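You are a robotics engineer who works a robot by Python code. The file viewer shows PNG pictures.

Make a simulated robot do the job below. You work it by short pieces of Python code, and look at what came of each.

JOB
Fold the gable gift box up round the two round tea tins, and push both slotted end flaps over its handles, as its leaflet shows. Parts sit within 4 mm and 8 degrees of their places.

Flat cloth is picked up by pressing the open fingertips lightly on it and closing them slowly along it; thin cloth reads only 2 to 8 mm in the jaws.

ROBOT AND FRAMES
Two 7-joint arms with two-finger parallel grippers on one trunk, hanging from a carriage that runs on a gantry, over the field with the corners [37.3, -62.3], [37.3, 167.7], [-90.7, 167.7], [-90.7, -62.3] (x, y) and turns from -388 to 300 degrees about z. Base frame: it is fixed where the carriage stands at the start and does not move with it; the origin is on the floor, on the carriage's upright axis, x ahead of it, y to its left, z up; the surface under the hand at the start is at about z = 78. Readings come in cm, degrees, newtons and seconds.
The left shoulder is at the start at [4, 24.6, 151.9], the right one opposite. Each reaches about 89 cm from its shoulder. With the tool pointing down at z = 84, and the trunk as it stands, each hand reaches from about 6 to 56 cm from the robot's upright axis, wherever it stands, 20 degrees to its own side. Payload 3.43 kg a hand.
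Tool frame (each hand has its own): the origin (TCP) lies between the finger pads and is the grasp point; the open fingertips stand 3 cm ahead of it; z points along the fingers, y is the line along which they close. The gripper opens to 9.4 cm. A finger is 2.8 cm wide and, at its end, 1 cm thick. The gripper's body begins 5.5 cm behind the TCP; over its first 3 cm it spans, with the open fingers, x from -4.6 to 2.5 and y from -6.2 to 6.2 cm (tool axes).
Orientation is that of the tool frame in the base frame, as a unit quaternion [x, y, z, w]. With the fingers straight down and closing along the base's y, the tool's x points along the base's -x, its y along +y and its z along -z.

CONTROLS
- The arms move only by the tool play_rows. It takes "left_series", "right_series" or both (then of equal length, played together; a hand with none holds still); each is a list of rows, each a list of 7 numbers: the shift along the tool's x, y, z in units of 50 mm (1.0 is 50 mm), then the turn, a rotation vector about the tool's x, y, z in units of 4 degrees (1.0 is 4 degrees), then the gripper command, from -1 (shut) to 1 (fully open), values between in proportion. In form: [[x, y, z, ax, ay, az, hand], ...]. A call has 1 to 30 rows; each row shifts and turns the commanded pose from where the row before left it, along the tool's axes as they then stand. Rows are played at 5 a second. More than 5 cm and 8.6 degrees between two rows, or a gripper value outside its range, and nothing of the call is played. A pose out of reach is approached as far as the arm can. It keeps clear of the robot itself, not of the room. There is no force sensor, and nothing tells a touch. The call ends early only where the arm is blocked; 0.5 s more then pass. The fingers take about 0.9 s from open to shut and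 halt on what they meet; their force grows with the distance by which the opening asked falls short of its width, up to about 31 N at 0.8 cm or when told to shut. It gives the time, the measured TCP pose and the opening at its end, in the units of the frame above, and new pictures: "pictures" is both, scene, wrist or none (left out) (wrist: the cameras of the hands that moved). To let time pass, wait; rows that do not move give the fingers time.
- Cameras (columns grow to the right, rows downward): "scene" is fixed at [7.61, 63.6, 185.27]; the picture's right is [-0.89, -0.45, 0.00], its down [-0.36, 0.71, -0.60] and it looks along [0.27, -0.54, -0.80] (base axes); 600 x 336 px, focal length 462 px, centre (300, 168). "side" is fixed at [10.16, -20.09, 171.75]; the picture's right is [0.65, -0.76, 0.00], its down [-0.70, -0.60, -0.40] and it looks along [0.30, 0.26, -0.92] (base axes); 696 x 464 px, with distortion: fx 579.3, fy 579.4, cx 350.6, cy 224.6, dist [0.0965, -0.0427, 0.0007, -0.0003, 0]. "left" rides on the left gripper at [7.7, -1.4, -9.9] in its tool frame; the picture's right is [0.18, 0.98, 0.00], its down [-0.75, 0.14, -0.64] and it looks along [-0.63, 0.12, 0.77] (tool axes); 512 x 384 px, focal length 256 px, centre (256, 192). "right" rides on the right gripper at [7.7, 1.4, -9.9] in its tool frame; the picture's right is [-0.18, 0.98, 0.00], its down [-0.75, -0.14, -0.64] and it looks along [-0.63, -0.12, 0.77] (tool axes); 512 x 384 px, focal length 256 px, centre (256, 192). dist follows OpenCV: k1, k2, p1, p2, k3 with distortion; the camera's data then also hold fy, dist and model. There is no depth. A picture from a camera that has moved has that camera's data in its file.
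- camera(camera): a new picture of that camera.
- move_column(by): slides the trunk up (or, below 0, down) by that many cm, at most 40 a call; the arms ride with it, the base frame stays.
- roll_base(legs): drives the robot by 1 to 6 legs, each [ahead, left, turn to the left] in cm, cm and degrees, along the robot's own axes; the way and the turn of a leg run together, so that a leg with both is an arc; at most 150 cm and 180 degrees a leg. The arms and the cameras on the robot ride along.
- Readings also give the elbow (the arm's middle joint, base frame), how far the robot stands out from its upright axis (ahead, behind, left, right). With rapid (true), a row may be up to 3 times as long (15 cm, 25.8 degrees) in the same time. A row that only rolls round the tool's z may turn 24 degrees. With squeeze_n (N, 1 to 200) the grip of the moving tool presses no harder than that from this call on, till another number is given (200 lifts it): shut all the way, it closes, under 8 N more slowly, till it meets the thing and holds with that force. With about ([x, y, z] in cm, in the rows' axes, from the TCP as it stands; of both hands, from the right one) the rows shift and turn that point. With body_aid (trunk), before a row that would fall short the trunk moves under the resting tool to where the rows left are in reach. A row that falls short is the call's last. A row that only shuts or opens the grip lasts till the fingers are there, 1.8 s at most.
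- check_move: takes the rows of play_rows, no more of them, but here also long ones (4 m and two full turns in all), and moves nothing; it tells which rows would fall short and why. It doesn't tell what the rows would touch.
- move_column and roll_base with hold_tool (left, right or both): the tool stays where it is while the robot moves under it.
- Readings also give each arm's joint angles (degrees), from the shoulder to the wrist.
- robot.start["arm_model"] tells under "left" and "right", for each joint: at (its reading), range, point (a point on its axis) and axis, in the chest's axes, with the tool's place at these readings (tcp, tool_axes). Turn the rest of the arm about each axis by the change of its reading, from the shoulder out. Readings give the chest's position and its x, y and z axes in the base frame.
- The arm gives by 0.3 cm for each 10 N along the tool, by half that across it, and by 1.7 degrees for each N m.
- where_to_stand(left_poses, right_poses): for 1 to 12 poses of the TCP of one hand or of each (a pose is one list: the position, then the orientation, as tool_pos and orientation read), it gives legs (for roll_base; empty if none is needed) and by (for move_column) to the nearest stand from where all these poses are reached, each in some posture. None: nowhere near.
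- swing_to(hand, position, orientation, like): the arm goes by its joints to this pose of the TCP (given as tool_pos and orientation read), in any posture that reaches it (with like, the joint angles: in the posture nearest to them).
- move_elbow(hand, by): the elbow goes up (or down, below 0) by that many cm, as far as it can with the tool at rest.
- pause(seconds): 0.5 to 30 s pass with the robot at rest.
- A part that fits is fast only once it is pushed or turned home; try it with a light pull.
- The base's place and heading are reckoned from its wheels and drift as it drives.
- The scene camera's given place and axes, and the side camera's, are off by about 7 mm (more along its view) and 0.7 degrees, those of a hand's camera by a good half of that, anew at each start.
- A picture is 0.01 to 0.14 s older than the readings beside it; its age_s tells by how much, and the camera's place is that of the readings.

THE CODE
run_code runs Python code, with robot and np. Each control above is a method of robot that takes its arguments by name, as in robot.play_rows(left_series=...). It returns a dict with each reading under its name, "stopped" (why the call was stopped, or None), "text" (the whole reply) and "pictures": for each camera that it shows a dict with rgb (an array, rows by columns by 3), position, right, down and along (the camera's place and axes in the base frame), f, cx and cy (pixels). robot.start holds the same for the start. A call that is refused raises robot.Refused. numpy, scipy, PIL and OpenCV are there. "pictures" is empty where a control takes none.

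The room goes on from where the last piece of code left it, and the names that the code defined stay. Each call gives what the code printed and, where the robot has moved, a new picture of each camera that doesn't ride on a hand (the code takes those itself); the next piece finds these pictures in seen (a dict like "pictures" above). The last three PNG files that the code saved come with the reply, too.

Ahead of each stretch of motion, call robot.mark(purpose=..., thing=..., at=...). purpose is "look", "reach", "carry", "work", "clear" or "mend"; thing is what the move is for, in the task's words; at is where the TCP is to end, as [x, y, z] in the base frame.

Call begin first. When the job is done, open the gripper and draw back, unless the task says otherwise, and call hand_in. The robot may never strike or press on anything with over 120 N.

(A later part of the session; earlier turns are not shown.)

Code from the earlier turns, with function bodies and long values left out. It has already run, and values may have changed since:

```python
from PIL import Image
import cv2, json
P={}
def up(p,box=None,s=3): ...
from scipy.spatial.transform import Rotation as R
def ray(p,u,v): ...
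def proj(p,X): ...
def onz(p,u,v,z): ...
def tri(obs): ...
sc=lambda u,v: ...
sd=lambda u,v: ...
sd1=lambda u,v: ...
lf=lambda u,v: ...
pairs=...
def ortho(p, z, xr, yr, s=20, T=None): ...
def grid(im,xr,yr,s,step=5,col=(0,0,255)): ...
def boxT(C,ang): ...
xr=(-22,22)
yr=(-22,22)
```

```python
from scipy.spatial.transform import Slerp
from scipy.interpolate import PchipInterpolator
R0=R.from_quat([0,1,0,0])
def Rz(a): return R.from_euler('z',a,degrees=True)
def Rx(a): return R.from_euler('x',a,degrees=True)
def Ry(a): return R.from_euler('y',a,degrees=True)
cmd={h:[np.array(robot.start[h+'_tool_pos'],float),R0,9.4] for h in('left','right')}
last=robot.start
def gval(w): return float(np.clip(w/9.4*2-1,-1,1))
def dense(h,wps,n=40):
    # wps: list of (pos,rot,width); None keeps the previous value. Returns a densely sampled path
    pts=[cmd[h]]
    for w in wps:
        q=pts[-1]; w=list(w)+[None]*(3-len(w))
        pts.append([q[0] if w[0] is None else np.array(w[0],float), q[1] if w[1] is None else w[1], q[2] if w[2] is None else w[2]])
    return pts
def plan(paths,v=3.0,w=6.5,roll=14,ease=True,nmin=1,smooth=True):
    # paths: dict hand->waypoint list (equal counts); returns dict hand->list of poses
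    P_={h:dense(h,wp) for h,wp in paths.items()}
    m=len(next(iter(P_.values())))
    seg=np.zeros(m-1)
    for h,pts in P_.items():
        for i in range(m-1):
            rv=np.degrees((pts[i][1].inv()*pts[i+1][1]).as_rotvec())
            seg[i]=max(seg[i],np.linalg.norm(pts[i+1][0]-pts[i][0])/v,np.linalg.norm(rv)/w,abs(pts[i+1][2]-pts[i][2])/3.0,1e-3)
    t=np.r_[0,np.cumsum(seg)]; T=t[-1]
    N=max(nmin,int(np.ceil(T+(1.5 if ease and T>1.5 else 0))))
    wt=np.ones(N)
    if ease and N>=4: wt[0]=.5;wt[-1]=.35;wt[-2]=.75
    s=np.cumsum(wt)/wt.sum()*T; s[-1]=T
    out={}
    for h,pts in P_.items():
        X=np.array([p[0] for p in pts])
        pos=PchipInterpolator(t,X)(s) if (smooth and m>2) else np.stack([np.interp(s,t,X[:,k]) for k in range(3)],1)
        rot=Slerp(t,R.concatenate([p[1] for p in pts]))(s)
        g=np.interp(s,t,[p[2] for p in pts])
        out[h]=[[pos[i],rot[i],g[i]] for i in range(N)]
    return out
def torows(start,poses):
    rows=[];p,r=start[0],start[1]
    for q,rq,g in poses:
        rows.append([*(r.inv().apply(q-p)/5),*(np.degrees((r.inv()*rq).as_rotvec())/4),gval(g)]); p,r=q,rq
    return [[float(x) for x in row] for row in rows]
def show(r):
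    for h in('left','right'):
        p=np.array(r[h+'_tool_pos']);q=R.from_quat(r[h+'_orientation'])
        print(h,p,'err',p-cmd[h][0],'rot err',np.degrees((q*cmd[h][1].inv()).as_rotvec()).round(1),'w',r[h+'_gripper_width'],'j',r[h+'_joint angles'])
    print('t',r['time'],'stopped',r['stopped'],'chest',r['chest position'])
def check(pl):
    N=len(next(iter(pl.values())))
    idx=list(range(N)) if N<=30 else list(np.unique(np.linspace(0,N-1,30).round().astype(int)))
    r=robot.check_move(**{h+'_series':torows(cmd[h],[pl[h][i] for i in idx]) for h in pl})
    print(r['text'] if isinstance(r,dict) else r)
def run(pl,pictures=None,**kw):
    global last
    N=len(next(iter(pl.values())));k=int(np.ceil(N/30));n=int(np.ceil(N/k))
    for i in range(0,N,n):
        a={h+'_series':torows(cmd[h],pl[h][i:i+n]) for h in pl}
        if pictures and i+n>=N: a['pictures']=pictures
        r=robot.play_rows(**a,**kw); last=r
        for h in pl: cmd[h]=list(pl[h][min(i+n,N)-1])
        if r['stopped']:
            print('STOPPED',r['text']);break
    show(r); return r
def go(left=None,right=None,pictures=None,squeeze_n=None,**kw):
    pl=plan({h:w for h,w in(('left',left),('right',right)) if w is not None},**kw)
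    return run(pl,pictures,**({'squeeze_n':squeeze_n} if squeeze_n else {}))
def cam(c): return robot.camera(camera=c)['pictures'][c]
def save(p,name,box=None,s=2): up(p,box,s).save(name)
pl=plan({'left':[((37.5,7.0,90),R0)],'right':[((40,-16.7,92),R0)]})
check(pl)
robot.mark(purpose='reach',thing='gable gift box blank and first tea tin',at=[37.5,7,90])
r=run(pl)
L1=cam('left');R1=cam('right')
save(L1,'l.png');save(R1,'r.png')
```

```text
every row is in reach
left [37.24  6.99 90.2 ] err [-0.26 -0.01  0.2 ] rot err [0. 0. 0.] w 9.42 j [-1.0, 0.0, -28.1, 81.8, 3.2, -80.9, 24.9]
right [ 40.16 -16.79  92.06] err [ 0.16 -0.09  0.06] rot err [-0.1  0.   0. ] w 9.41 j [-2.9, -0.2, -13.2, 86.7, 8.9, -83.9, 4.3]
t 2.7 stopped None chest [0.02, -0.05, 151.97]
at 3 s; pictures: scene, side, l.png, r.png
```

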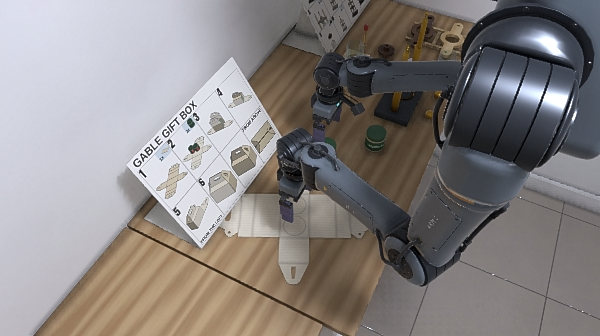

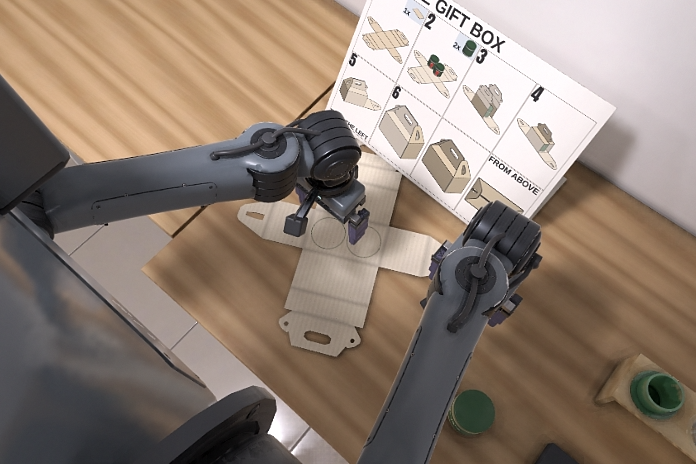

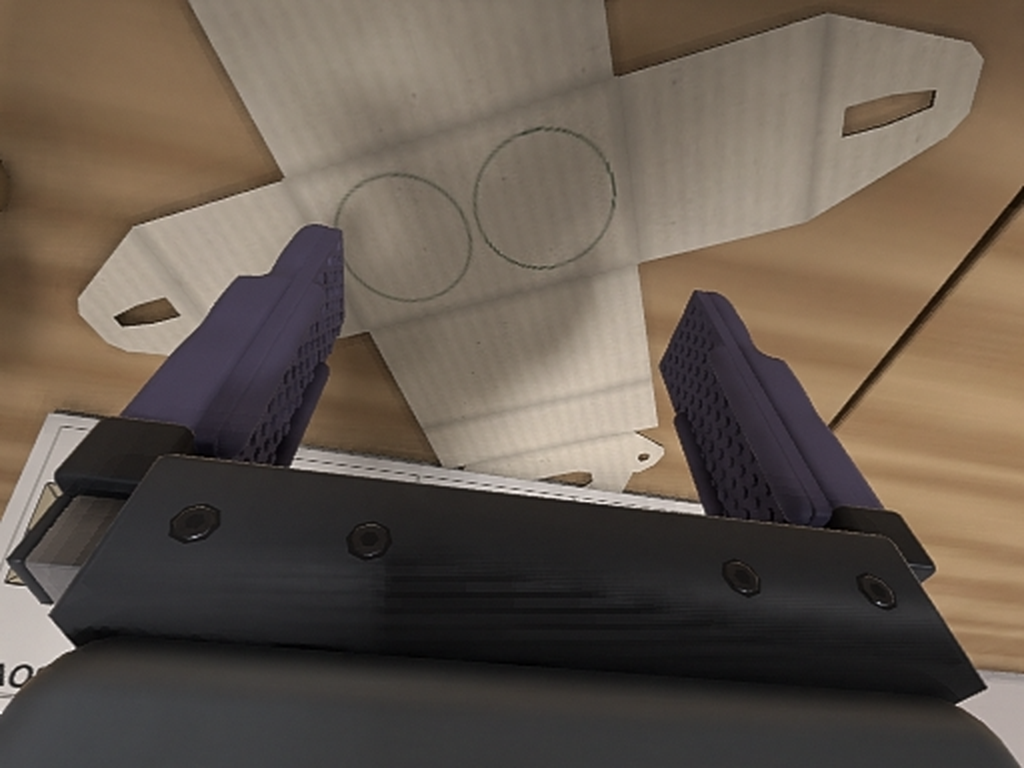

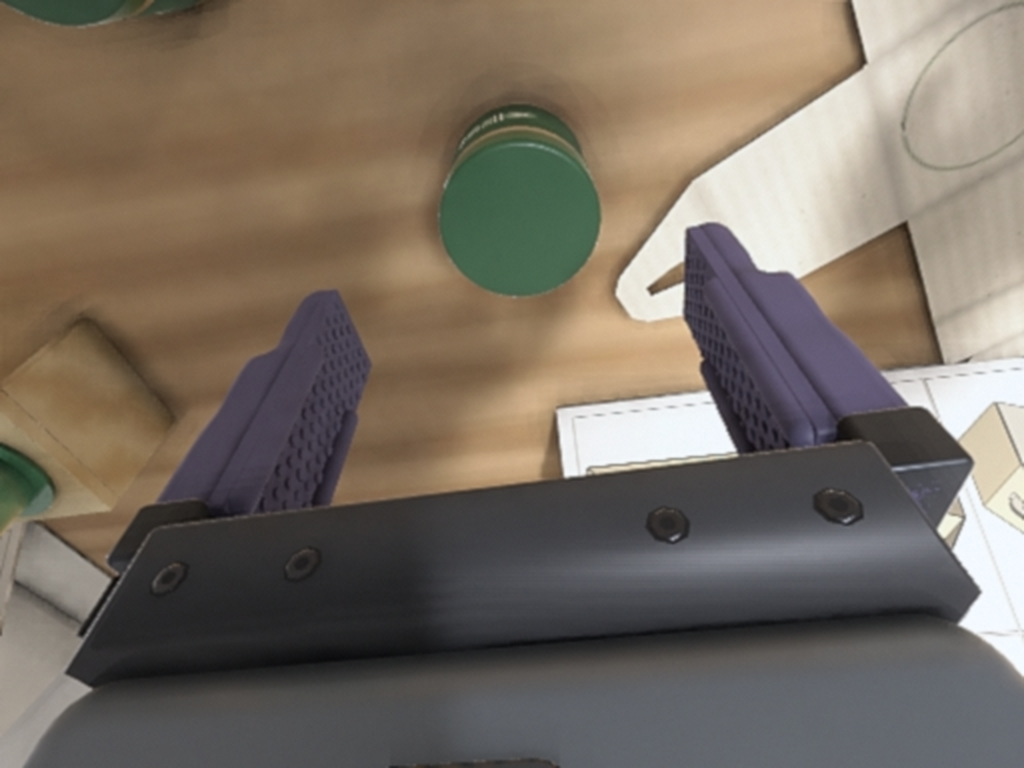

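```python
S1=seen['side'];C1=seen['scene']
l1=lambda u,v:(L1,u/2,v/2); r1=lambda u,v:(R1,u/2,v/2)
print('nearR corner',*tri([l1(283,180),r1(866,65)]), tri([l1(283,180),r1(866,65),sd(632,588)]))
print('farR corner',*tri([l1(371,333),r1(906,222)]), tri([l1(371,333),r1(906,222),sd(679,426)]))
print('gable corner',*tri([l1(133,226),r1(693,181)]))
print('far hole',*tri([l1(643,457),lf(679,22)]))
print('leaf BR',*tri([l1(51,413),r1(556,408)]))
xr=(-22,22);yr=(-22,22)
Image.fromarray(grid(ortho(L1,76.8,xr,yr,26,boxT((38.82,5.67),26.0)),xr,yr,26,step=2)).save('o.png')
save(S1,'s.png',(325,0,625,255),5)
save(L1,'l.png',(330,0,512,110),7)
```

```text
nearR corner [38.15 -2.33 78.77] [0.03, 0.03] (array([38.01, -2.43, 78.69]), [0.16, 0.21, 0.37])
farR corner [45.26  1.21 78.55] [0.06, 0.06] (array([45.06,  0.97, 78.63]), [0.26, 0.24, 0.45])
gable corner [41.33 -8.8  78.85] [0.08, 0.08]
far hole [51.66 17.99 78.4 ] [0.03, 0.03]
leaf BR [ 53.89 -16.51  78.77] [0.01, 0.01]
at 3 s; pictures: o.png, s.png, l.png
```

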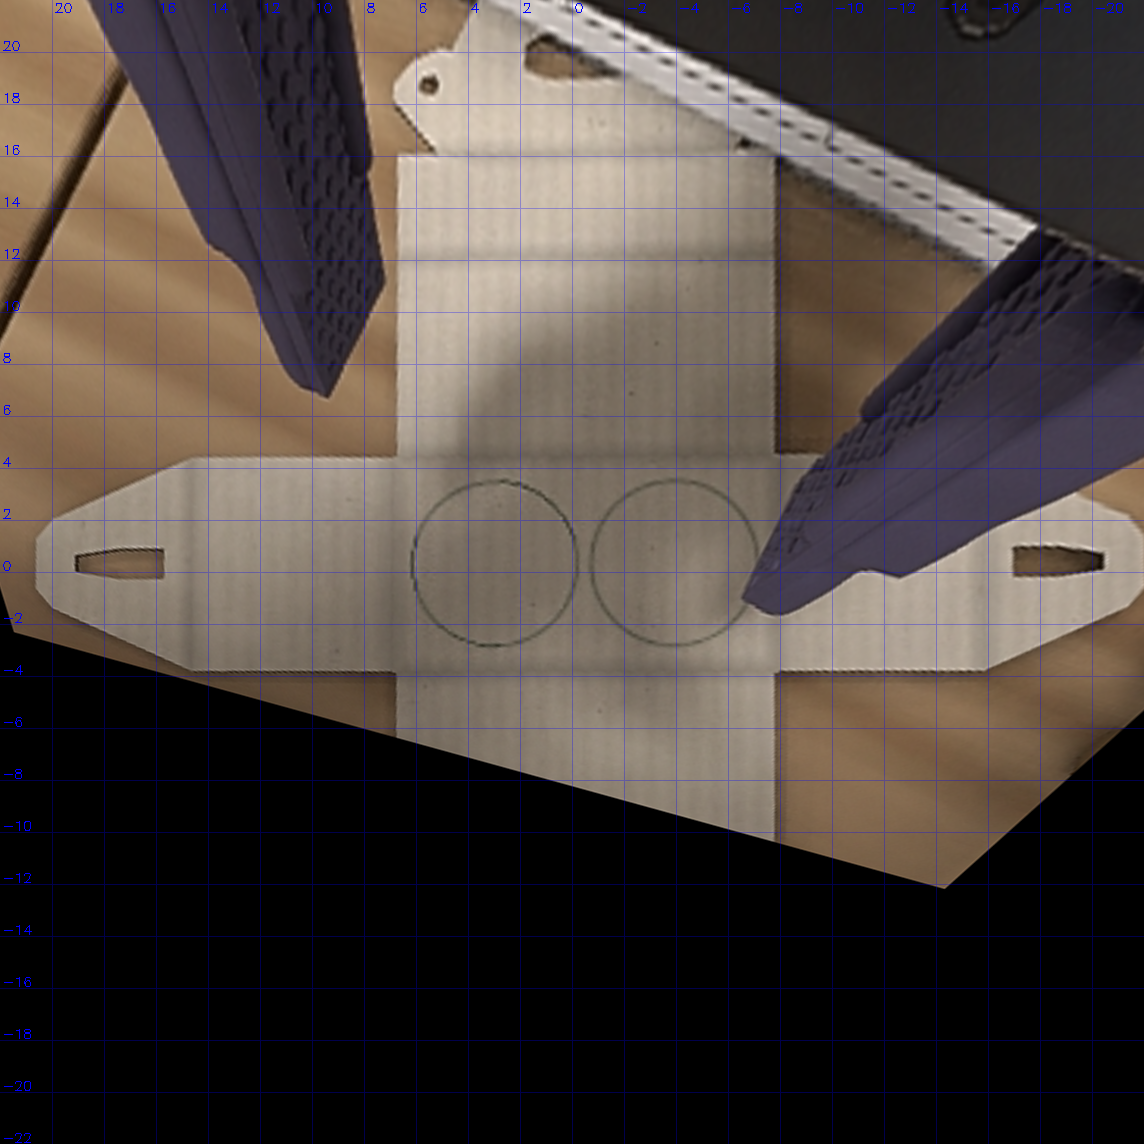

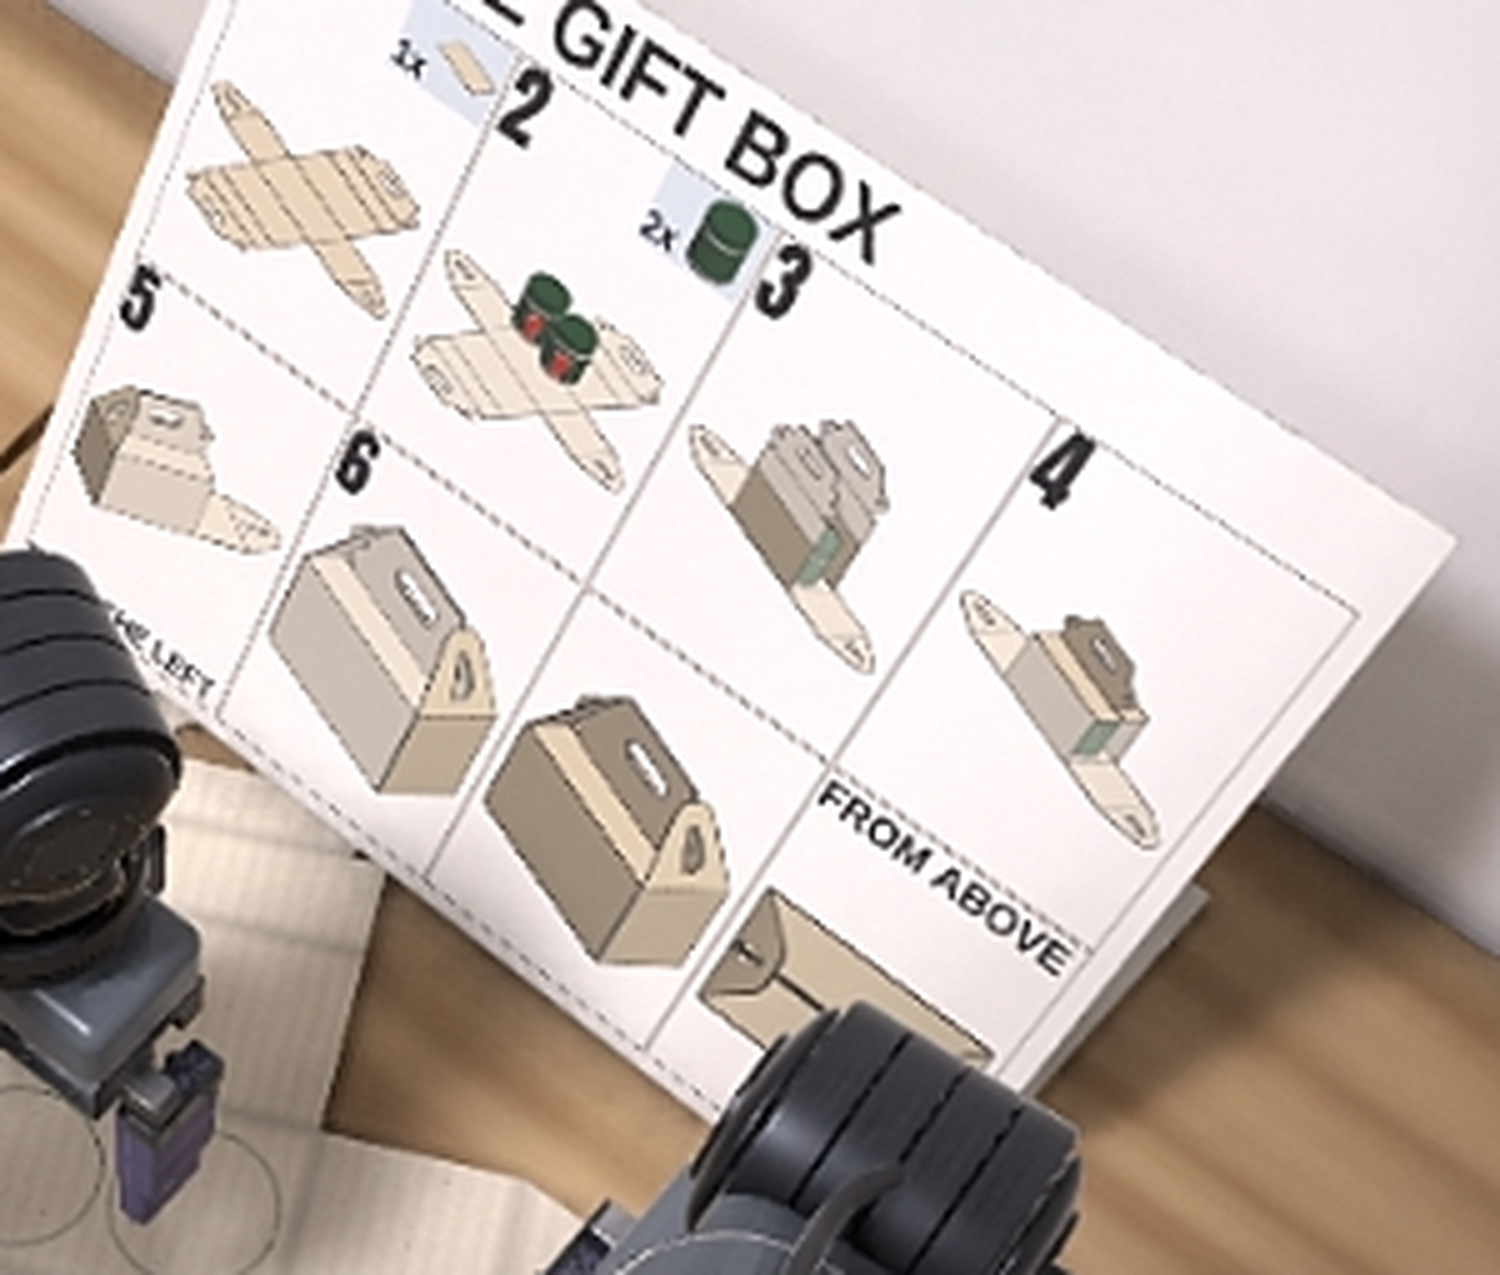

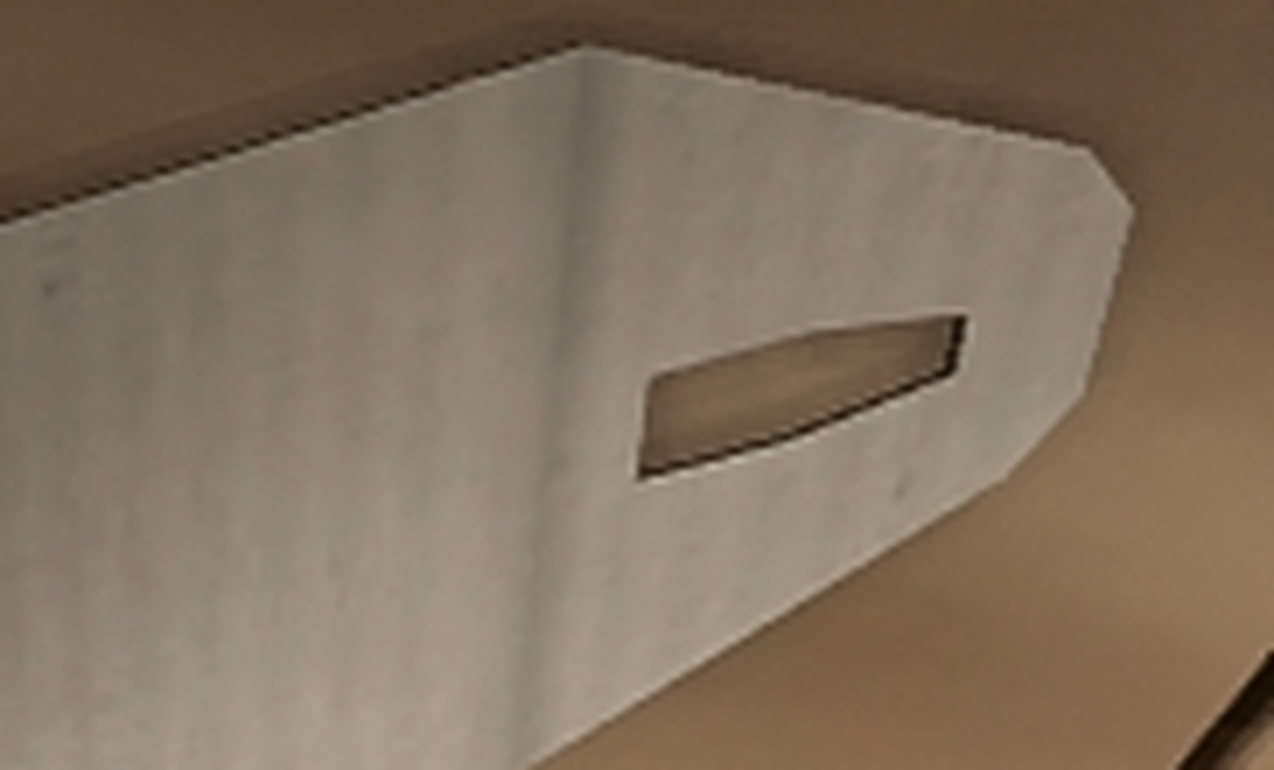

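```python
def mark_pts(p,pts,box,s,name=None):
    im=np.array(up(p,box,s))
    for X in pts:
        u,v=proj(p,X); cv2.circle(im,(int((u-box[0])*s),int((v-box[1])*s)),3,(255,0,0),-1)
    if name: Image.fromarray(im).save(name)
    return im
def tool(r,h): return np.array(r[h+'_tool_pos']),R.from_quat(r[h+'_orientation'])
ims=[]
for h,p in(('left',L1),('right',R1)):
    t,q=tool(last,h)
    print(h,q.inv().apply(p['position']-t))
    pts=[t+q.apply([x,y,z]) for x in(-1.4,1.4) for y in(-4.71,4.71) for z in(3,0)]
    ims.append(mark_pts(p,pts,(90,100,420,250),5))
Image.fromarray(np.vstack(ims)).save('f.png')
```

```text
left [ 7.65 -1.51 -9.8 ]
right [ 7.73  1.56 -9.89]
at 3 s; pictures: f.png
```

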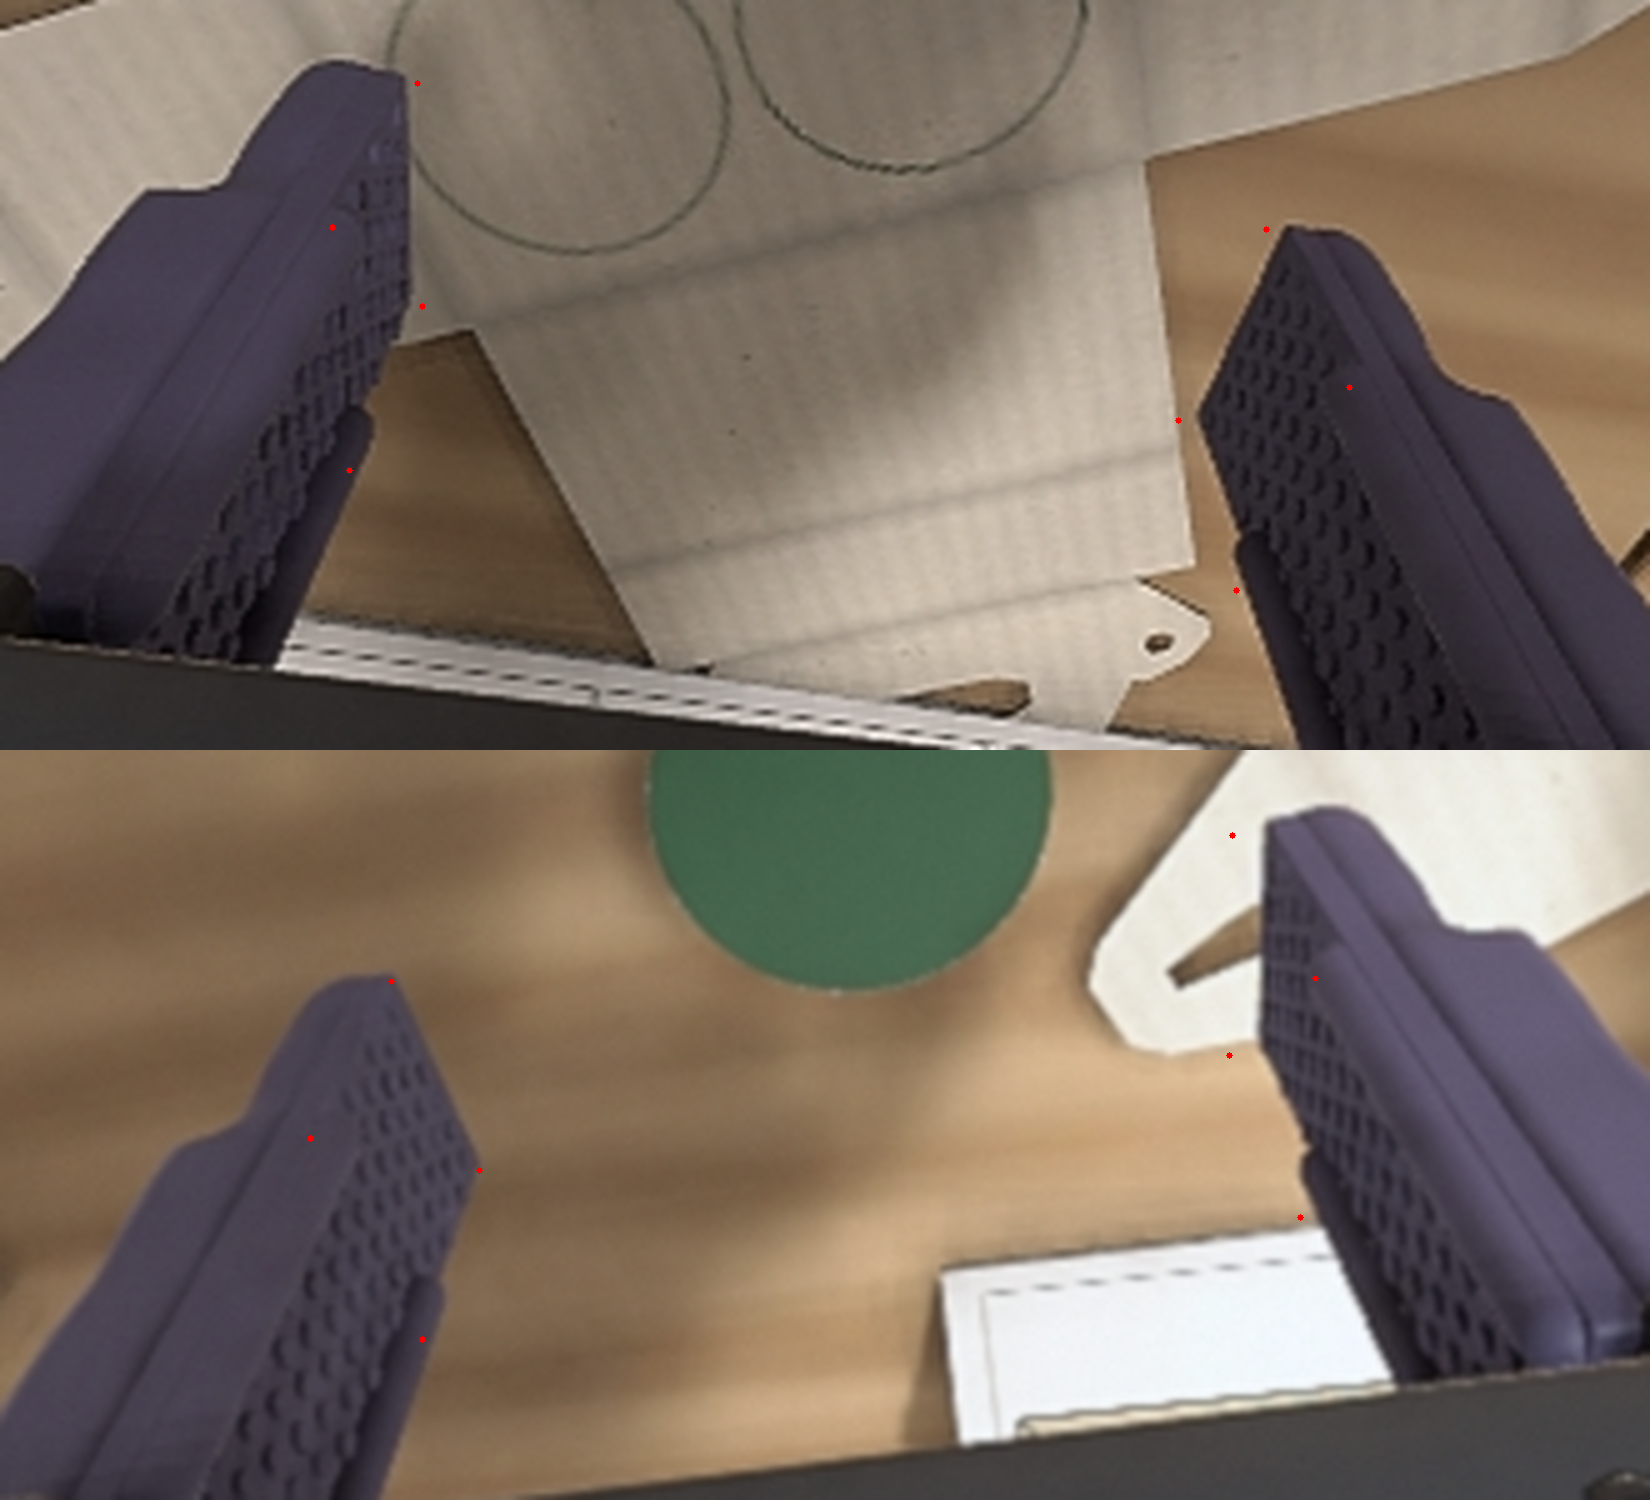

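```python
from scipy.optimize import least_squares
def ortho(p,z,xr,yr,s=20,T=None):
    xs=xr[1]-(np.arange(int((xr[1]-xr[0])*s))+.5)/s;ys=yr[1]-(np.arange(int((yr[1]-yr[0])*s))+.5)/s
    X,Y=np.meshgrid(xs,ys,indexing='ij')
    W=np.stack([X,Y,np.full_like(X,z)],-1)
    if T is not None: W=T(W)
    uv=(proj(p,W)-.5).astype(np.float32)
    return cv2.remap(np.asarray(p['rgb'],np.uint8),uv[...,0],uv[...,1],cv2.INTER_CUBIC)
def corr(p,c,dp=0):
    M=np.array([p['right'],p['down'],p['along']],float).T
    q=dict(p); q['position']=np.array(p['position'])+M@c[:3]+dp
    M2=M@R.from_rotvec(np.radians(c[3:])).as_matrix()
    q['right'],q['down'],q['along']=M2.T
    return q
# blank points in (v,l): v toward far handle, l toward left flap
def model(d):
    a,b,ru,hv,hu,ew,s0,s1=d
    return {'bFL':(b,a),'bNL':(-b,a),'bFR':(b,-a),'bNR':(-b,-a),'rFL':(ru,a),'rNL':(-ru,a),'rNR':(-ru,-a),'hFL':(hv,hu),'hNL':(-hv,hu),'hNR':(-hv,-hu),
     'gFL':(b,ew),'gNL':(-b,ew),'gFR':(b,-ew),'gNR':(-b,-ew),'sL0':(0,s0),'sL1':(0,s1),'sR0':(0,-s0),'sR1':(0,-s1)}
views={'S':(P['side'],'side'),'C':(P['scene'],'scene'),'L0':(P['left'],'left'),'L1':(L1,'left'),'R1':(R1,'right')}
O=[]
def add(vw,f,**k):
    for n,(u,v) in k.items(): O.append((vw,n,*f(u,v)[1:]))
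add('S',sd,bFL=(382,357),bNL=(329,513),bFR=(679,426),bNR=(633,589),rFL=(445,152),rNL=(257,751),rNR=(571,832),hFL=(483,109),hNL=(264,814),hNR=(529,883),gFL=(219,320),gNL=(170,472),gFR=(840,463),gNR=(804,629),sL0=(177,387),sL1=(105,375),sR0=(846,551),sR1=(920,566))
add('C',sc,bFL=(822,737),bNL=(968,738),bFR=(835,520),rFL=(615,735),rNL=(1179,740),hFL=(571,712),hNL=(1224,720),hNR=(1211,540),gFL=(817,866),gNL=(969,868),sL0=(892,884),sL1=(890,943))
add('L0',lf,hFL=(679,22))
add('L1',l1,bNR=(283,180),bNL=(616,76),gNL=(828,13),gFL=(812,218),gNR=(133,226),sR0=(171,306),sR1=(118,322))
add('L1',lambda u,v:(0,90+u/5,100+v/5),bFR=(474,330),bFL=(1144,161),rFL=(1194,566),hFL=(1159,643))
add('L1',lambda u,v:(0,330+u/7,v/7),sL0=(644,428),sL1=(961,345))
add('R1',r1,bNR=(866,65),bFR=(906,222),gNR=(693,181))
add('R1',lambda u,v:(0,90+u/5,100+v/5),sR1=(1173,230))
FT={'left':[(1.4,-1,404,75),(-1.4,-1,412,300),(1.4,1,1290,226),(-1.4,1,1199,412)],'right':[(1.4,-1,392,226),(-1.4,-1,479,418),(1.4,1,1267,72),(-1.4,1,1260,295)]}
tools1={h:tool(last,h) for h in('left','right')}
names=['side','scene','left','right']
def res(x,ztab=None):
    c=dict(zip(names,x[:24].reshape(4,6))); cx,cy,ang,z=x[24:28]; d=x[28:36]; g=x[36]; dp=dict(zip(['L0','L1','R1'],x[37:46].reshape(3,3)))
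    M=model(d);T=boxT((cx,cy),ang);r=[]
    cv={k:corr(p,c[n],dp.get(k,0)) for k,(p,n) in views.items()}
    for vw,n,u,v in O: r+=list((proj(cv[vw],T(np.array([*M[n],z])))-[u,v])/.5)
    for h,vw in(('left','L1'),('right','R1')):
        t,q=tools1[h]; pc=corr(views[vw][0],c[h])
        for xx,sg,u,v in FT[h]: r+=list((proj(pc,t+q.apply([xx,sg*g,3]))-[90+u/5,100+v/5])/1.0)
    for n in names:
        s=np.array([.5,.5,.9,.5,.5,.5])*(1 if n in('side','scene') else .55); r+=list(c[n]/s)
    r+=list(x[37:46]/.1); r.append((g-4.75)/.15)
    if ztab: r.append((z-ztab)/.05)
    return np.array(r)
x0=np.r_[np.zeros(24),38.6,5.5,26,78.2,6.7,3.85,14.7,17.1,5.6,14,15,18.3,4.8,np.zeros(9)]
s=least_squares(res,x0,loss='soft_l1');X=s.x
print(s.cost);print(X[:24].reshape(4,6));print(X[24:28],X[28:37],X[37:])
print(np.sqrt(np.diag(np.linalg.inv(s.jac.T@s.jac)))[24:28])
rr=res(X)[:2*len(O)].reshape(-1,2)*.5
print([(o[0],o[1],r_.round(1).tolist()) for o,r_ in zip(O,rr) if np.abs(r_).max()>.9])
CAL=dict(zip(names,X[:24].reshape(4,6)))
```

```text
34.26186501178215
[[ 0.33 -0.14 -0.25  0.26 -0.19 -0.01]
 [ 0.1  -0.31  0.17  0.38 -0.12  0.06]
 [-0.2   0.02  0.1  -0.13  0.43  0.23]
 [-0.18  0.13  0.08  0.19  0.01  0.04]]
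[38.82  5.5  26.07 78.48] [ 6.78  3.87 14.72 17.2   5.61 14.1  15.12 18.28  4.87] [ 0.02 -0.04 -0.01  0.01  0.06  0.02 -0.05  0.01 -0.02]
[0.13 0.09 0.19 0.24]
[('S', 'gFL', [0.9, -0.4]), ('L1', 'gFL', [-2.4, 2.5]), ('L1', 'sR0', [1.0, 0.1]), ('L1', 'bFR', [-1.2, -0.3]), ('R1', 'bNR', [0.3, 1.2])]
at 3 s; pictures: none, as the robot has not moved
```

```python
def cc(p,n): return corr(p,CAL[n])
def lid(p,z,c0,half=5,s=30):
    xr=(c0[0]-half,c0[0]+half);yr=(c0[1]-half,c0[1]+half)
    return grid(ortho(p,z,xr,yr,s),xr,yr,s,step=1)
for z in (83.8,):
    a=np.hstack([lid(cc(R1,'right'),z,(40,-16.5),s=45),lid(cc(P['side'],'side'),z,(40,-16.5),s=45),lid(cc(R1,'right'),78.3,(40,-16.5),s=45)])
    b=np.hstack([lid(cc(C1,'scene'),z,(28.5,-27.5),s=45),lid(cc(S1,'side'),z,(28.5,-27.5),s=45),lid(cc(C1,'scene'),78.3,(28.5,-27.5),s=45)])
Image.fromarray(np.vstack([a,b])).save('o.png')
```

```text
at 3 s; pictures: o.png
```

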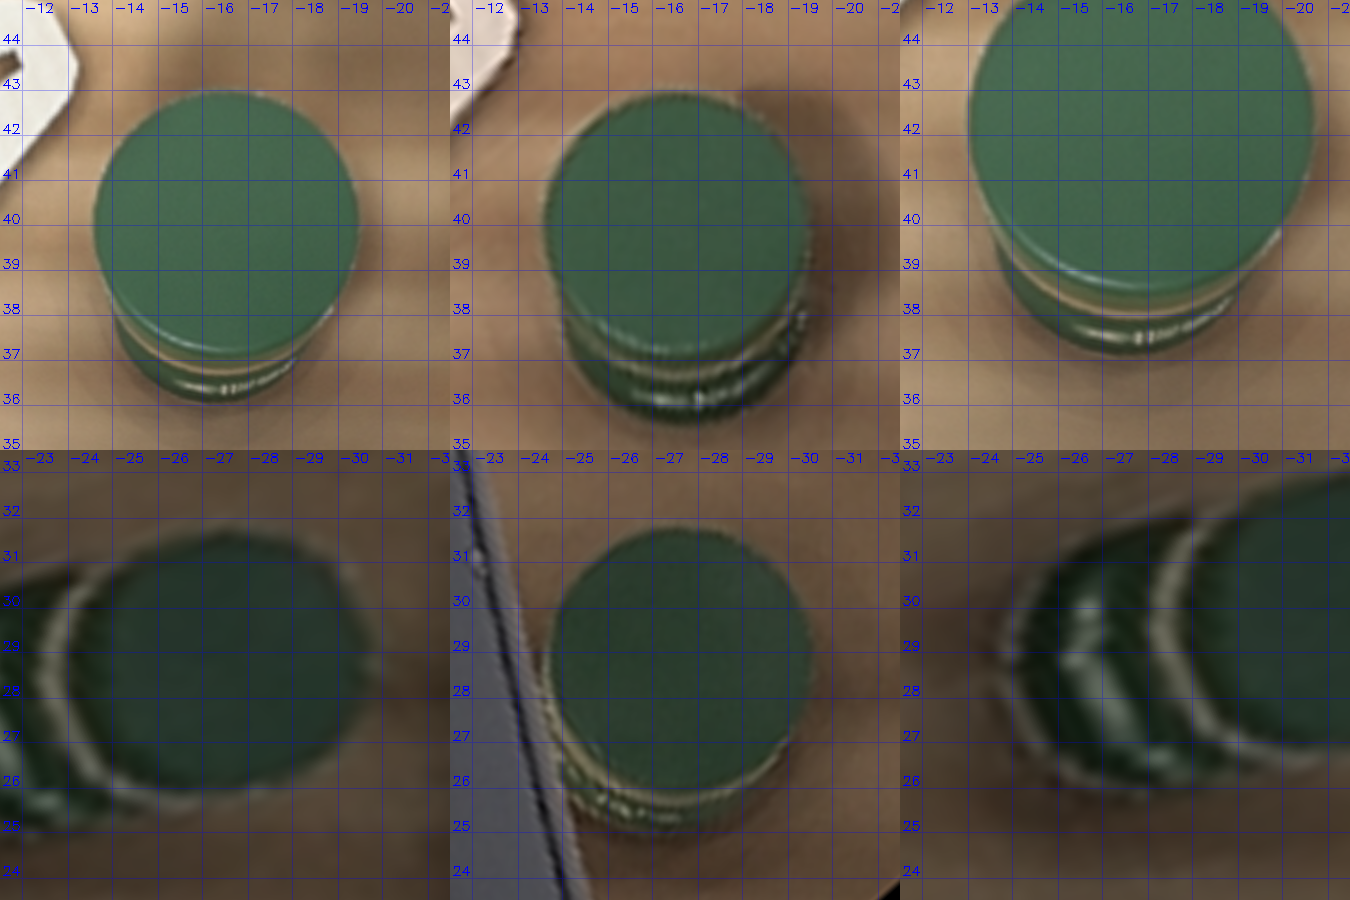

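```python
cmd['left'][0]=cmd['left'][0]+[-.11,-.04,.12]; cmd['right'][0]=cmd['right'][0]+[.1,-.03,.05]
robot.mark(purpose='reach',thing='first tea tin and box blank',at=[40.05,-16.55,82.9])
go(left=[((38.8,5.5,83),R0),((38.8,5.5,81.25),R0)],right=[((40.05,-16.55,84.5),R0,8.0),((40.05,-16.55,82.9),R0,7.6)],v=2.0)
go(right=[(None,None,0)],nmin=1,ease=False,squeeze_n=15) if 0 else None
def grip(h,w,squeeze_n=None,n=1):
    global last
    kw={'squeeze_n':squeeze_n} if squeeze_n else {}
    r=robot.play_rows(**{h+'_series':[[0,0,0,0,0,0,gval(w)]]*n},**kw); cmd[h][2]=w; last=r; show(r); return r
grip('right',0,15)
L2=cam('left');R2=cam('right');save(L2,'l.png');save(R2,'r.png'); st2=last
```

```text
left [38.89  5.45 81.17] err [ 0.09 -0.05 -0.08] rot err [-0.2 -0.2  0. ] w 9.42 j [7.8, -5.5, -27.0, 54.5, 2.6, -63.7, 25.2]
right [ 40.07 -16.41  82.83] err [ 0.02  0.14 -0.07] rot err [ 0.  -0.1  0. ] w 7.6 j [1.9, -3.0, -10.5, 65.8, 6.7, -67.9, 4.4]
t 5.2 stopped None chest [0.04, -0.06, 151.97]
left [38.89  5.47 81.16] err [ 0.09 -0.03 -0.09] rot err [-0.3 -0.2  0. ] w 9.42 j [7.8, -5.5, -27.0, 54.5, 2.5, -63.7, 25.2]
right [ 40.12 -16.45  82.83] err [ 0.07  0.1  -0.07] rot err [ 0.  -0.1  0. ] w 5.83 j [1.9, -3.0, -10.4, 65.7, 6.7, -67.9, 4.3]
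t 6.2 stopped None chest [0.04, -0.06, 151.97]
at 6 s; pictures: scene, side, l.png, r.png
```

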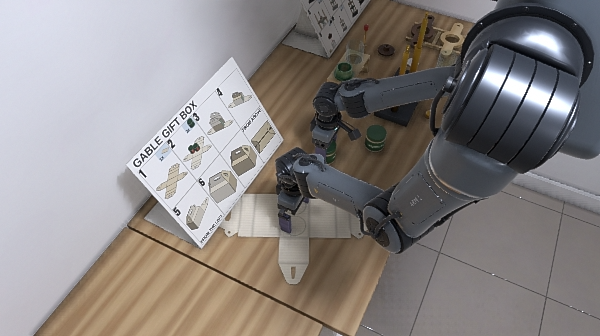

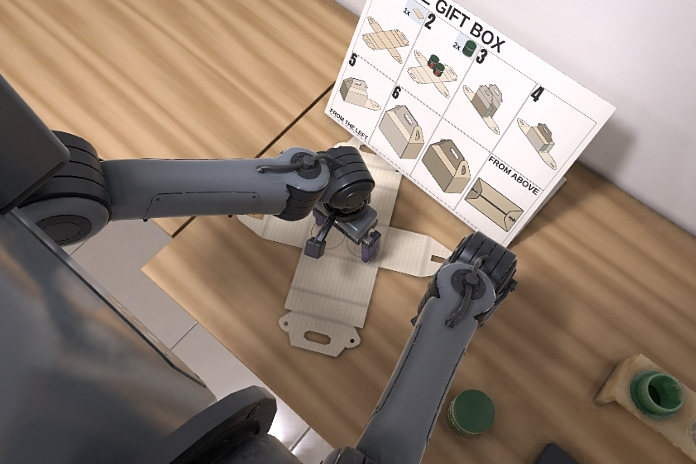

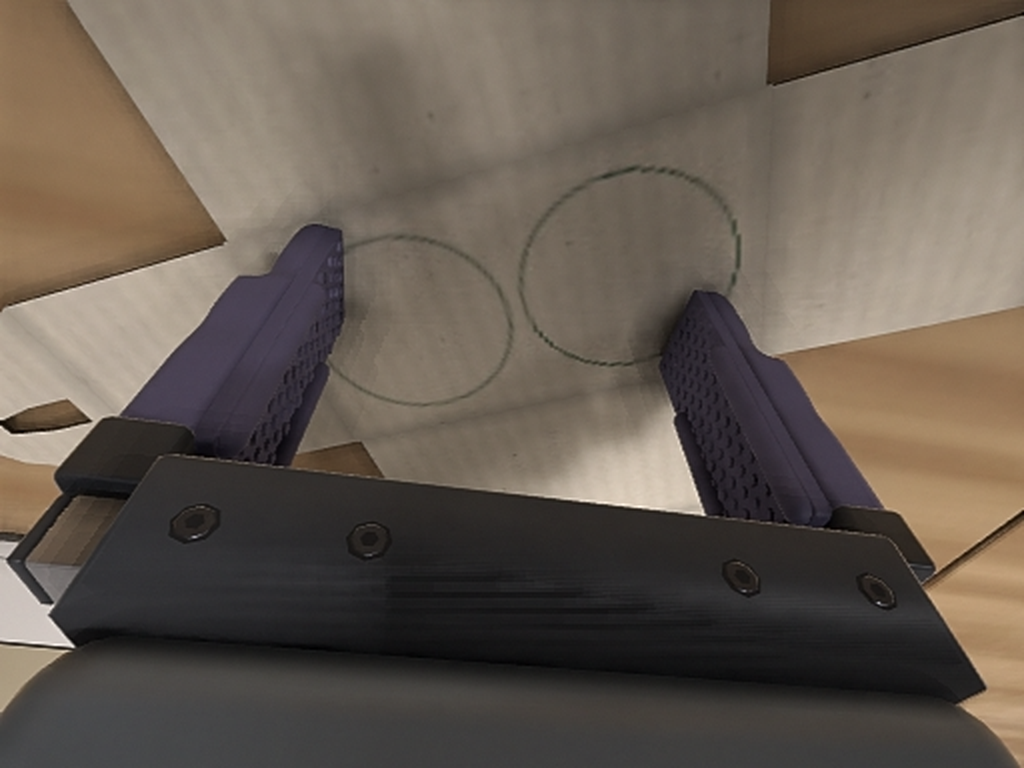

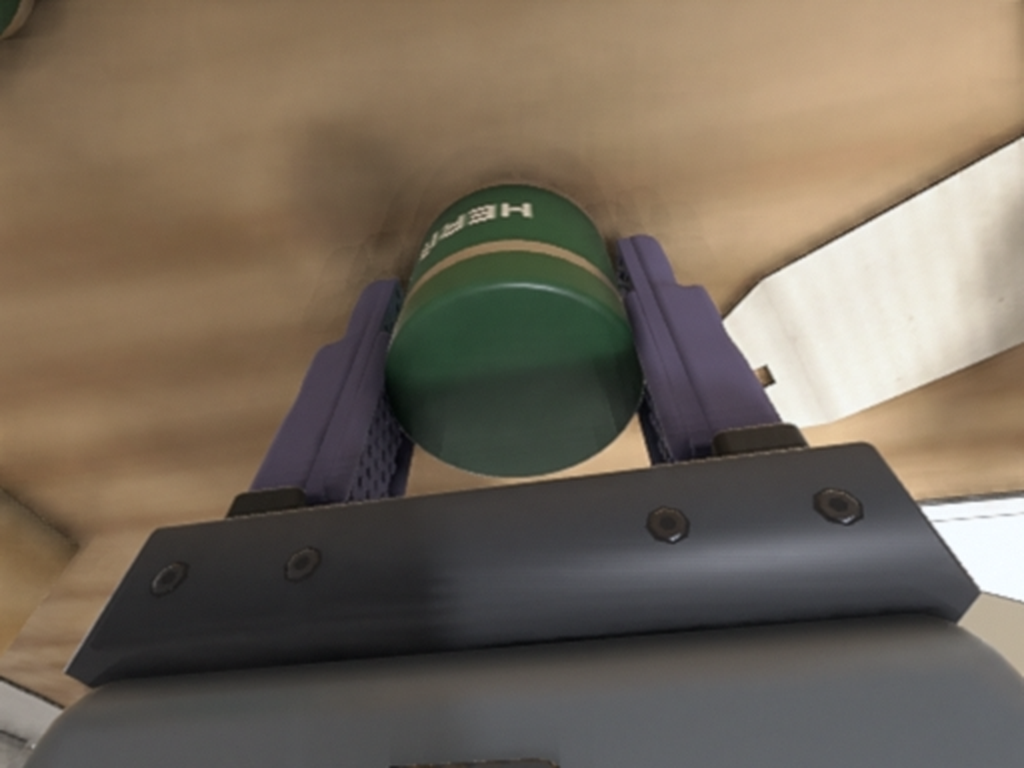

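```python
M=model(X[28:36])
def pnp(p,obs):
    Tb=boxT(X[24:26],X[26])
    f=lambda c:np.concatenate([proj(corr(p,c),Tb(np.array([*(M[n] if isinstance(n,str) else n),X[27]])))-[u,v] for n,u,v in obs])
    s=least_squares(f,np.zeros(6),loss='soft_l1'); return corr(p,s.x),s.x,np.abs(s.fun).max()
a=pnp(cc(L2,'left'),[('bNR',225/2,241/2),('bNL',773/2,85/2),('bFR',361/2,442/2),('gNR',6/2,306/2),('sR0',82/2,411/2)])
print(a[0]['position'],cc(L2,'left')['position'],a[1],a[2])
xr=(-9,9);yr=(-16,16)
Image.fromarray(np.vstack([grid(ortho(cc(q,'left'),X[27],xr,yr,36,boxT(X[24:26],X[26])),xr,yr,36,step=1) for q in (L1,L2)])).save('o.png')
```

```text
[31.38  4.1  91.11] [31.31  3.82 91.16] [ 0.26  0.06  0.12  0.56 -0.51 -0.26] 0.7606890084492193
at 6 s; pictures: o.png
```

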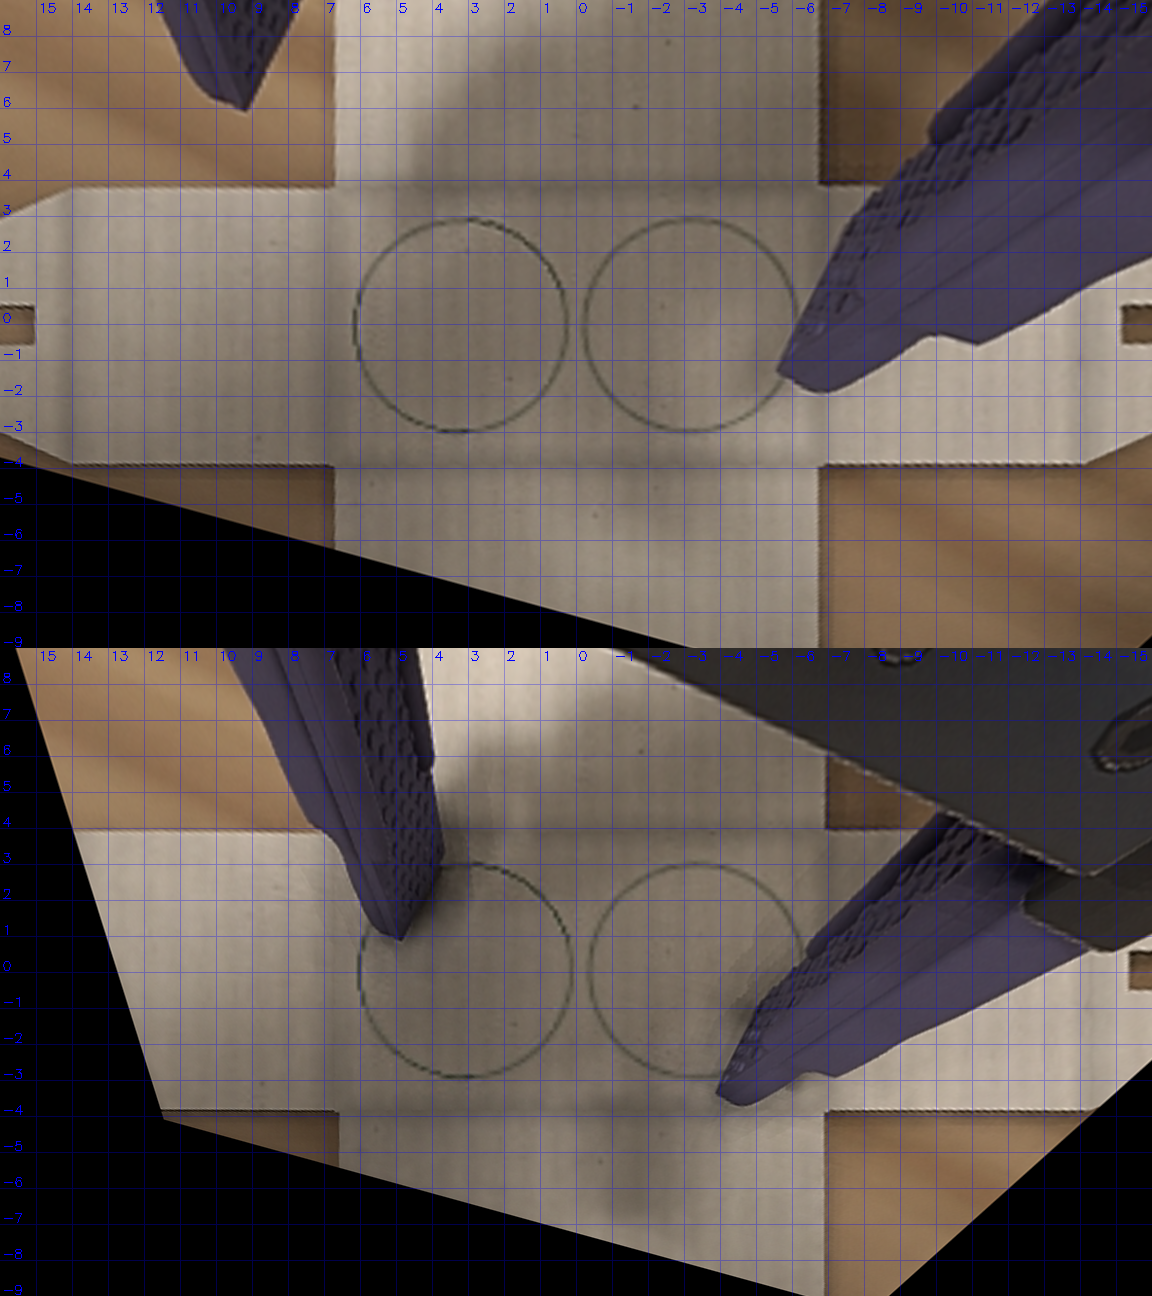

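```python
robot.mark(purpose='carry',thing='first tea tin',at=[38,-16.5,89])
go(left=[((38.8,5.5,81.0),R0)],right=[((39,-16.55,89),Rz(20)*R0)],v=2.0)
L3=cam('left')
def flow(pa,pb,pts,h=14):
    a=cv2.cvtColor(pa['rgb'],cv2.COLOR_RGB2GRAY);b=cv2.cvtColor(pb['rgb'],cv2.COLOR_RGB2GRAY)
    p0=np.float32(pts).reshape(-1,1,2)
    p1,st,e=cv2.calcOpticalFlowPyrLK(a,b,p0,None,winSize=(2*h+1,2*h+1),maxLevel=2)
    return (p1-p0).reshape(-1,2)
pts=[(112,120),(386,42),(22,208),(258,150)]
print(flow(L2,L3,pts))
W=[onz(cc(L2,'left'),u,v,78.45) for u,v in pts]
print('if free',[ (proj(cc(L2,'left'),w+[0,0,.25])-p_).round(2) for w,p_ in zip(W,pts)])
```

```text
left [38.94  5.5  81.33] err [0.14 0.   0.33] rot err [-0.2 -0.2  0. ] w 9.41 j [8.0, -5.6, -27.0, 54.0, 2.6, -63.5, 25.1]
right [ 39.15 -16.34  88.98] err [ 0.15  0.21 -0.02] rot err [-0.1 -0.  -0.3] w 5.83 j [-3.1, 1.2, -13.3, 82.2, -1.6, -78.9, -4.9]
t 7.7 stopped None chest [0.05, -0.03, 151.97]
[[-0.08  0.07]
 [ 0.79  0.15]
 [ 0.31 -0.45]
 [ 0.05  0.27]]
if free [array([-2.05,  2.05]), array([2.26, 1.14]), array([-2.55,  2.53]), array([0.03, 2.29])]
at 8 s; pictures: scene, side
```

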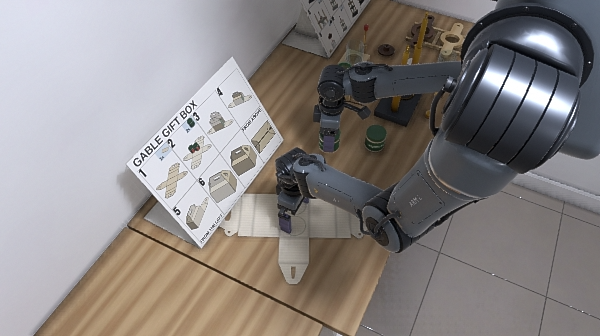

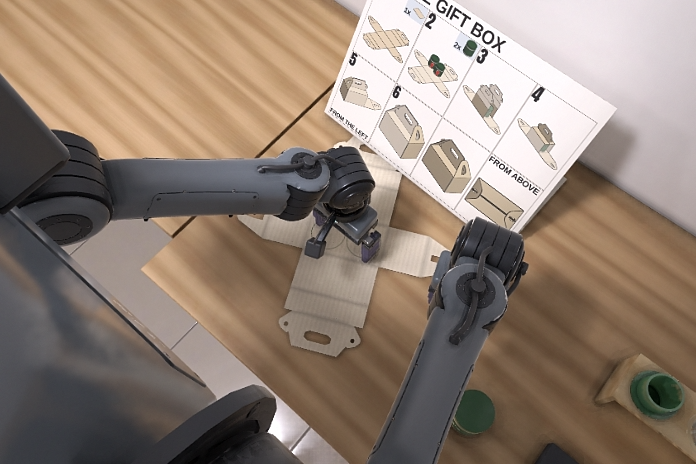

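```python
pl=plan({'left':[((36.5,5.4,81.1),Rz(-4)*R0),((28.8,4.5,81.1),Rz(-26.07)*R0)],'right':[((37.5,-16.4,89),Rz(32)*R0),((31,-15.5,89.5),Rz(85)*R0)]},v=1.3,w=6.0)
print(len(pl['left']));check(pl)
robot.mark(purpose='work',thing='gable gift box blank',at=[28.8,4.5,81.1])
run(pl)
L4=cam('left');R4=cam('right');save(L4,'l.png');save(R4,'r.png');st4=last
```

```text
13
every row is in reach
left [29.14  4.39 81.29] err [ 0.34 -0.11  0.19] rot err [-0.4 -0.1  0.4] w 9.41 j [-3.1, 3.6, -39.2, 70.5, -2.5, -65.5, 16.0]
right [ 31.21 -15.52  89.39] err [ 0.21 -0.02 -0.11] rot err [ 0.3 -0.  -0.1] w 5.83 j [-11.3, 10.7, -18.1, 93.3, -31.9, -77.2, -33.8]
t 10.6 stopped None chest [0.07, -0.05, 151.97]
at 11 s; pictures: scene, side, l.png, r.png
```

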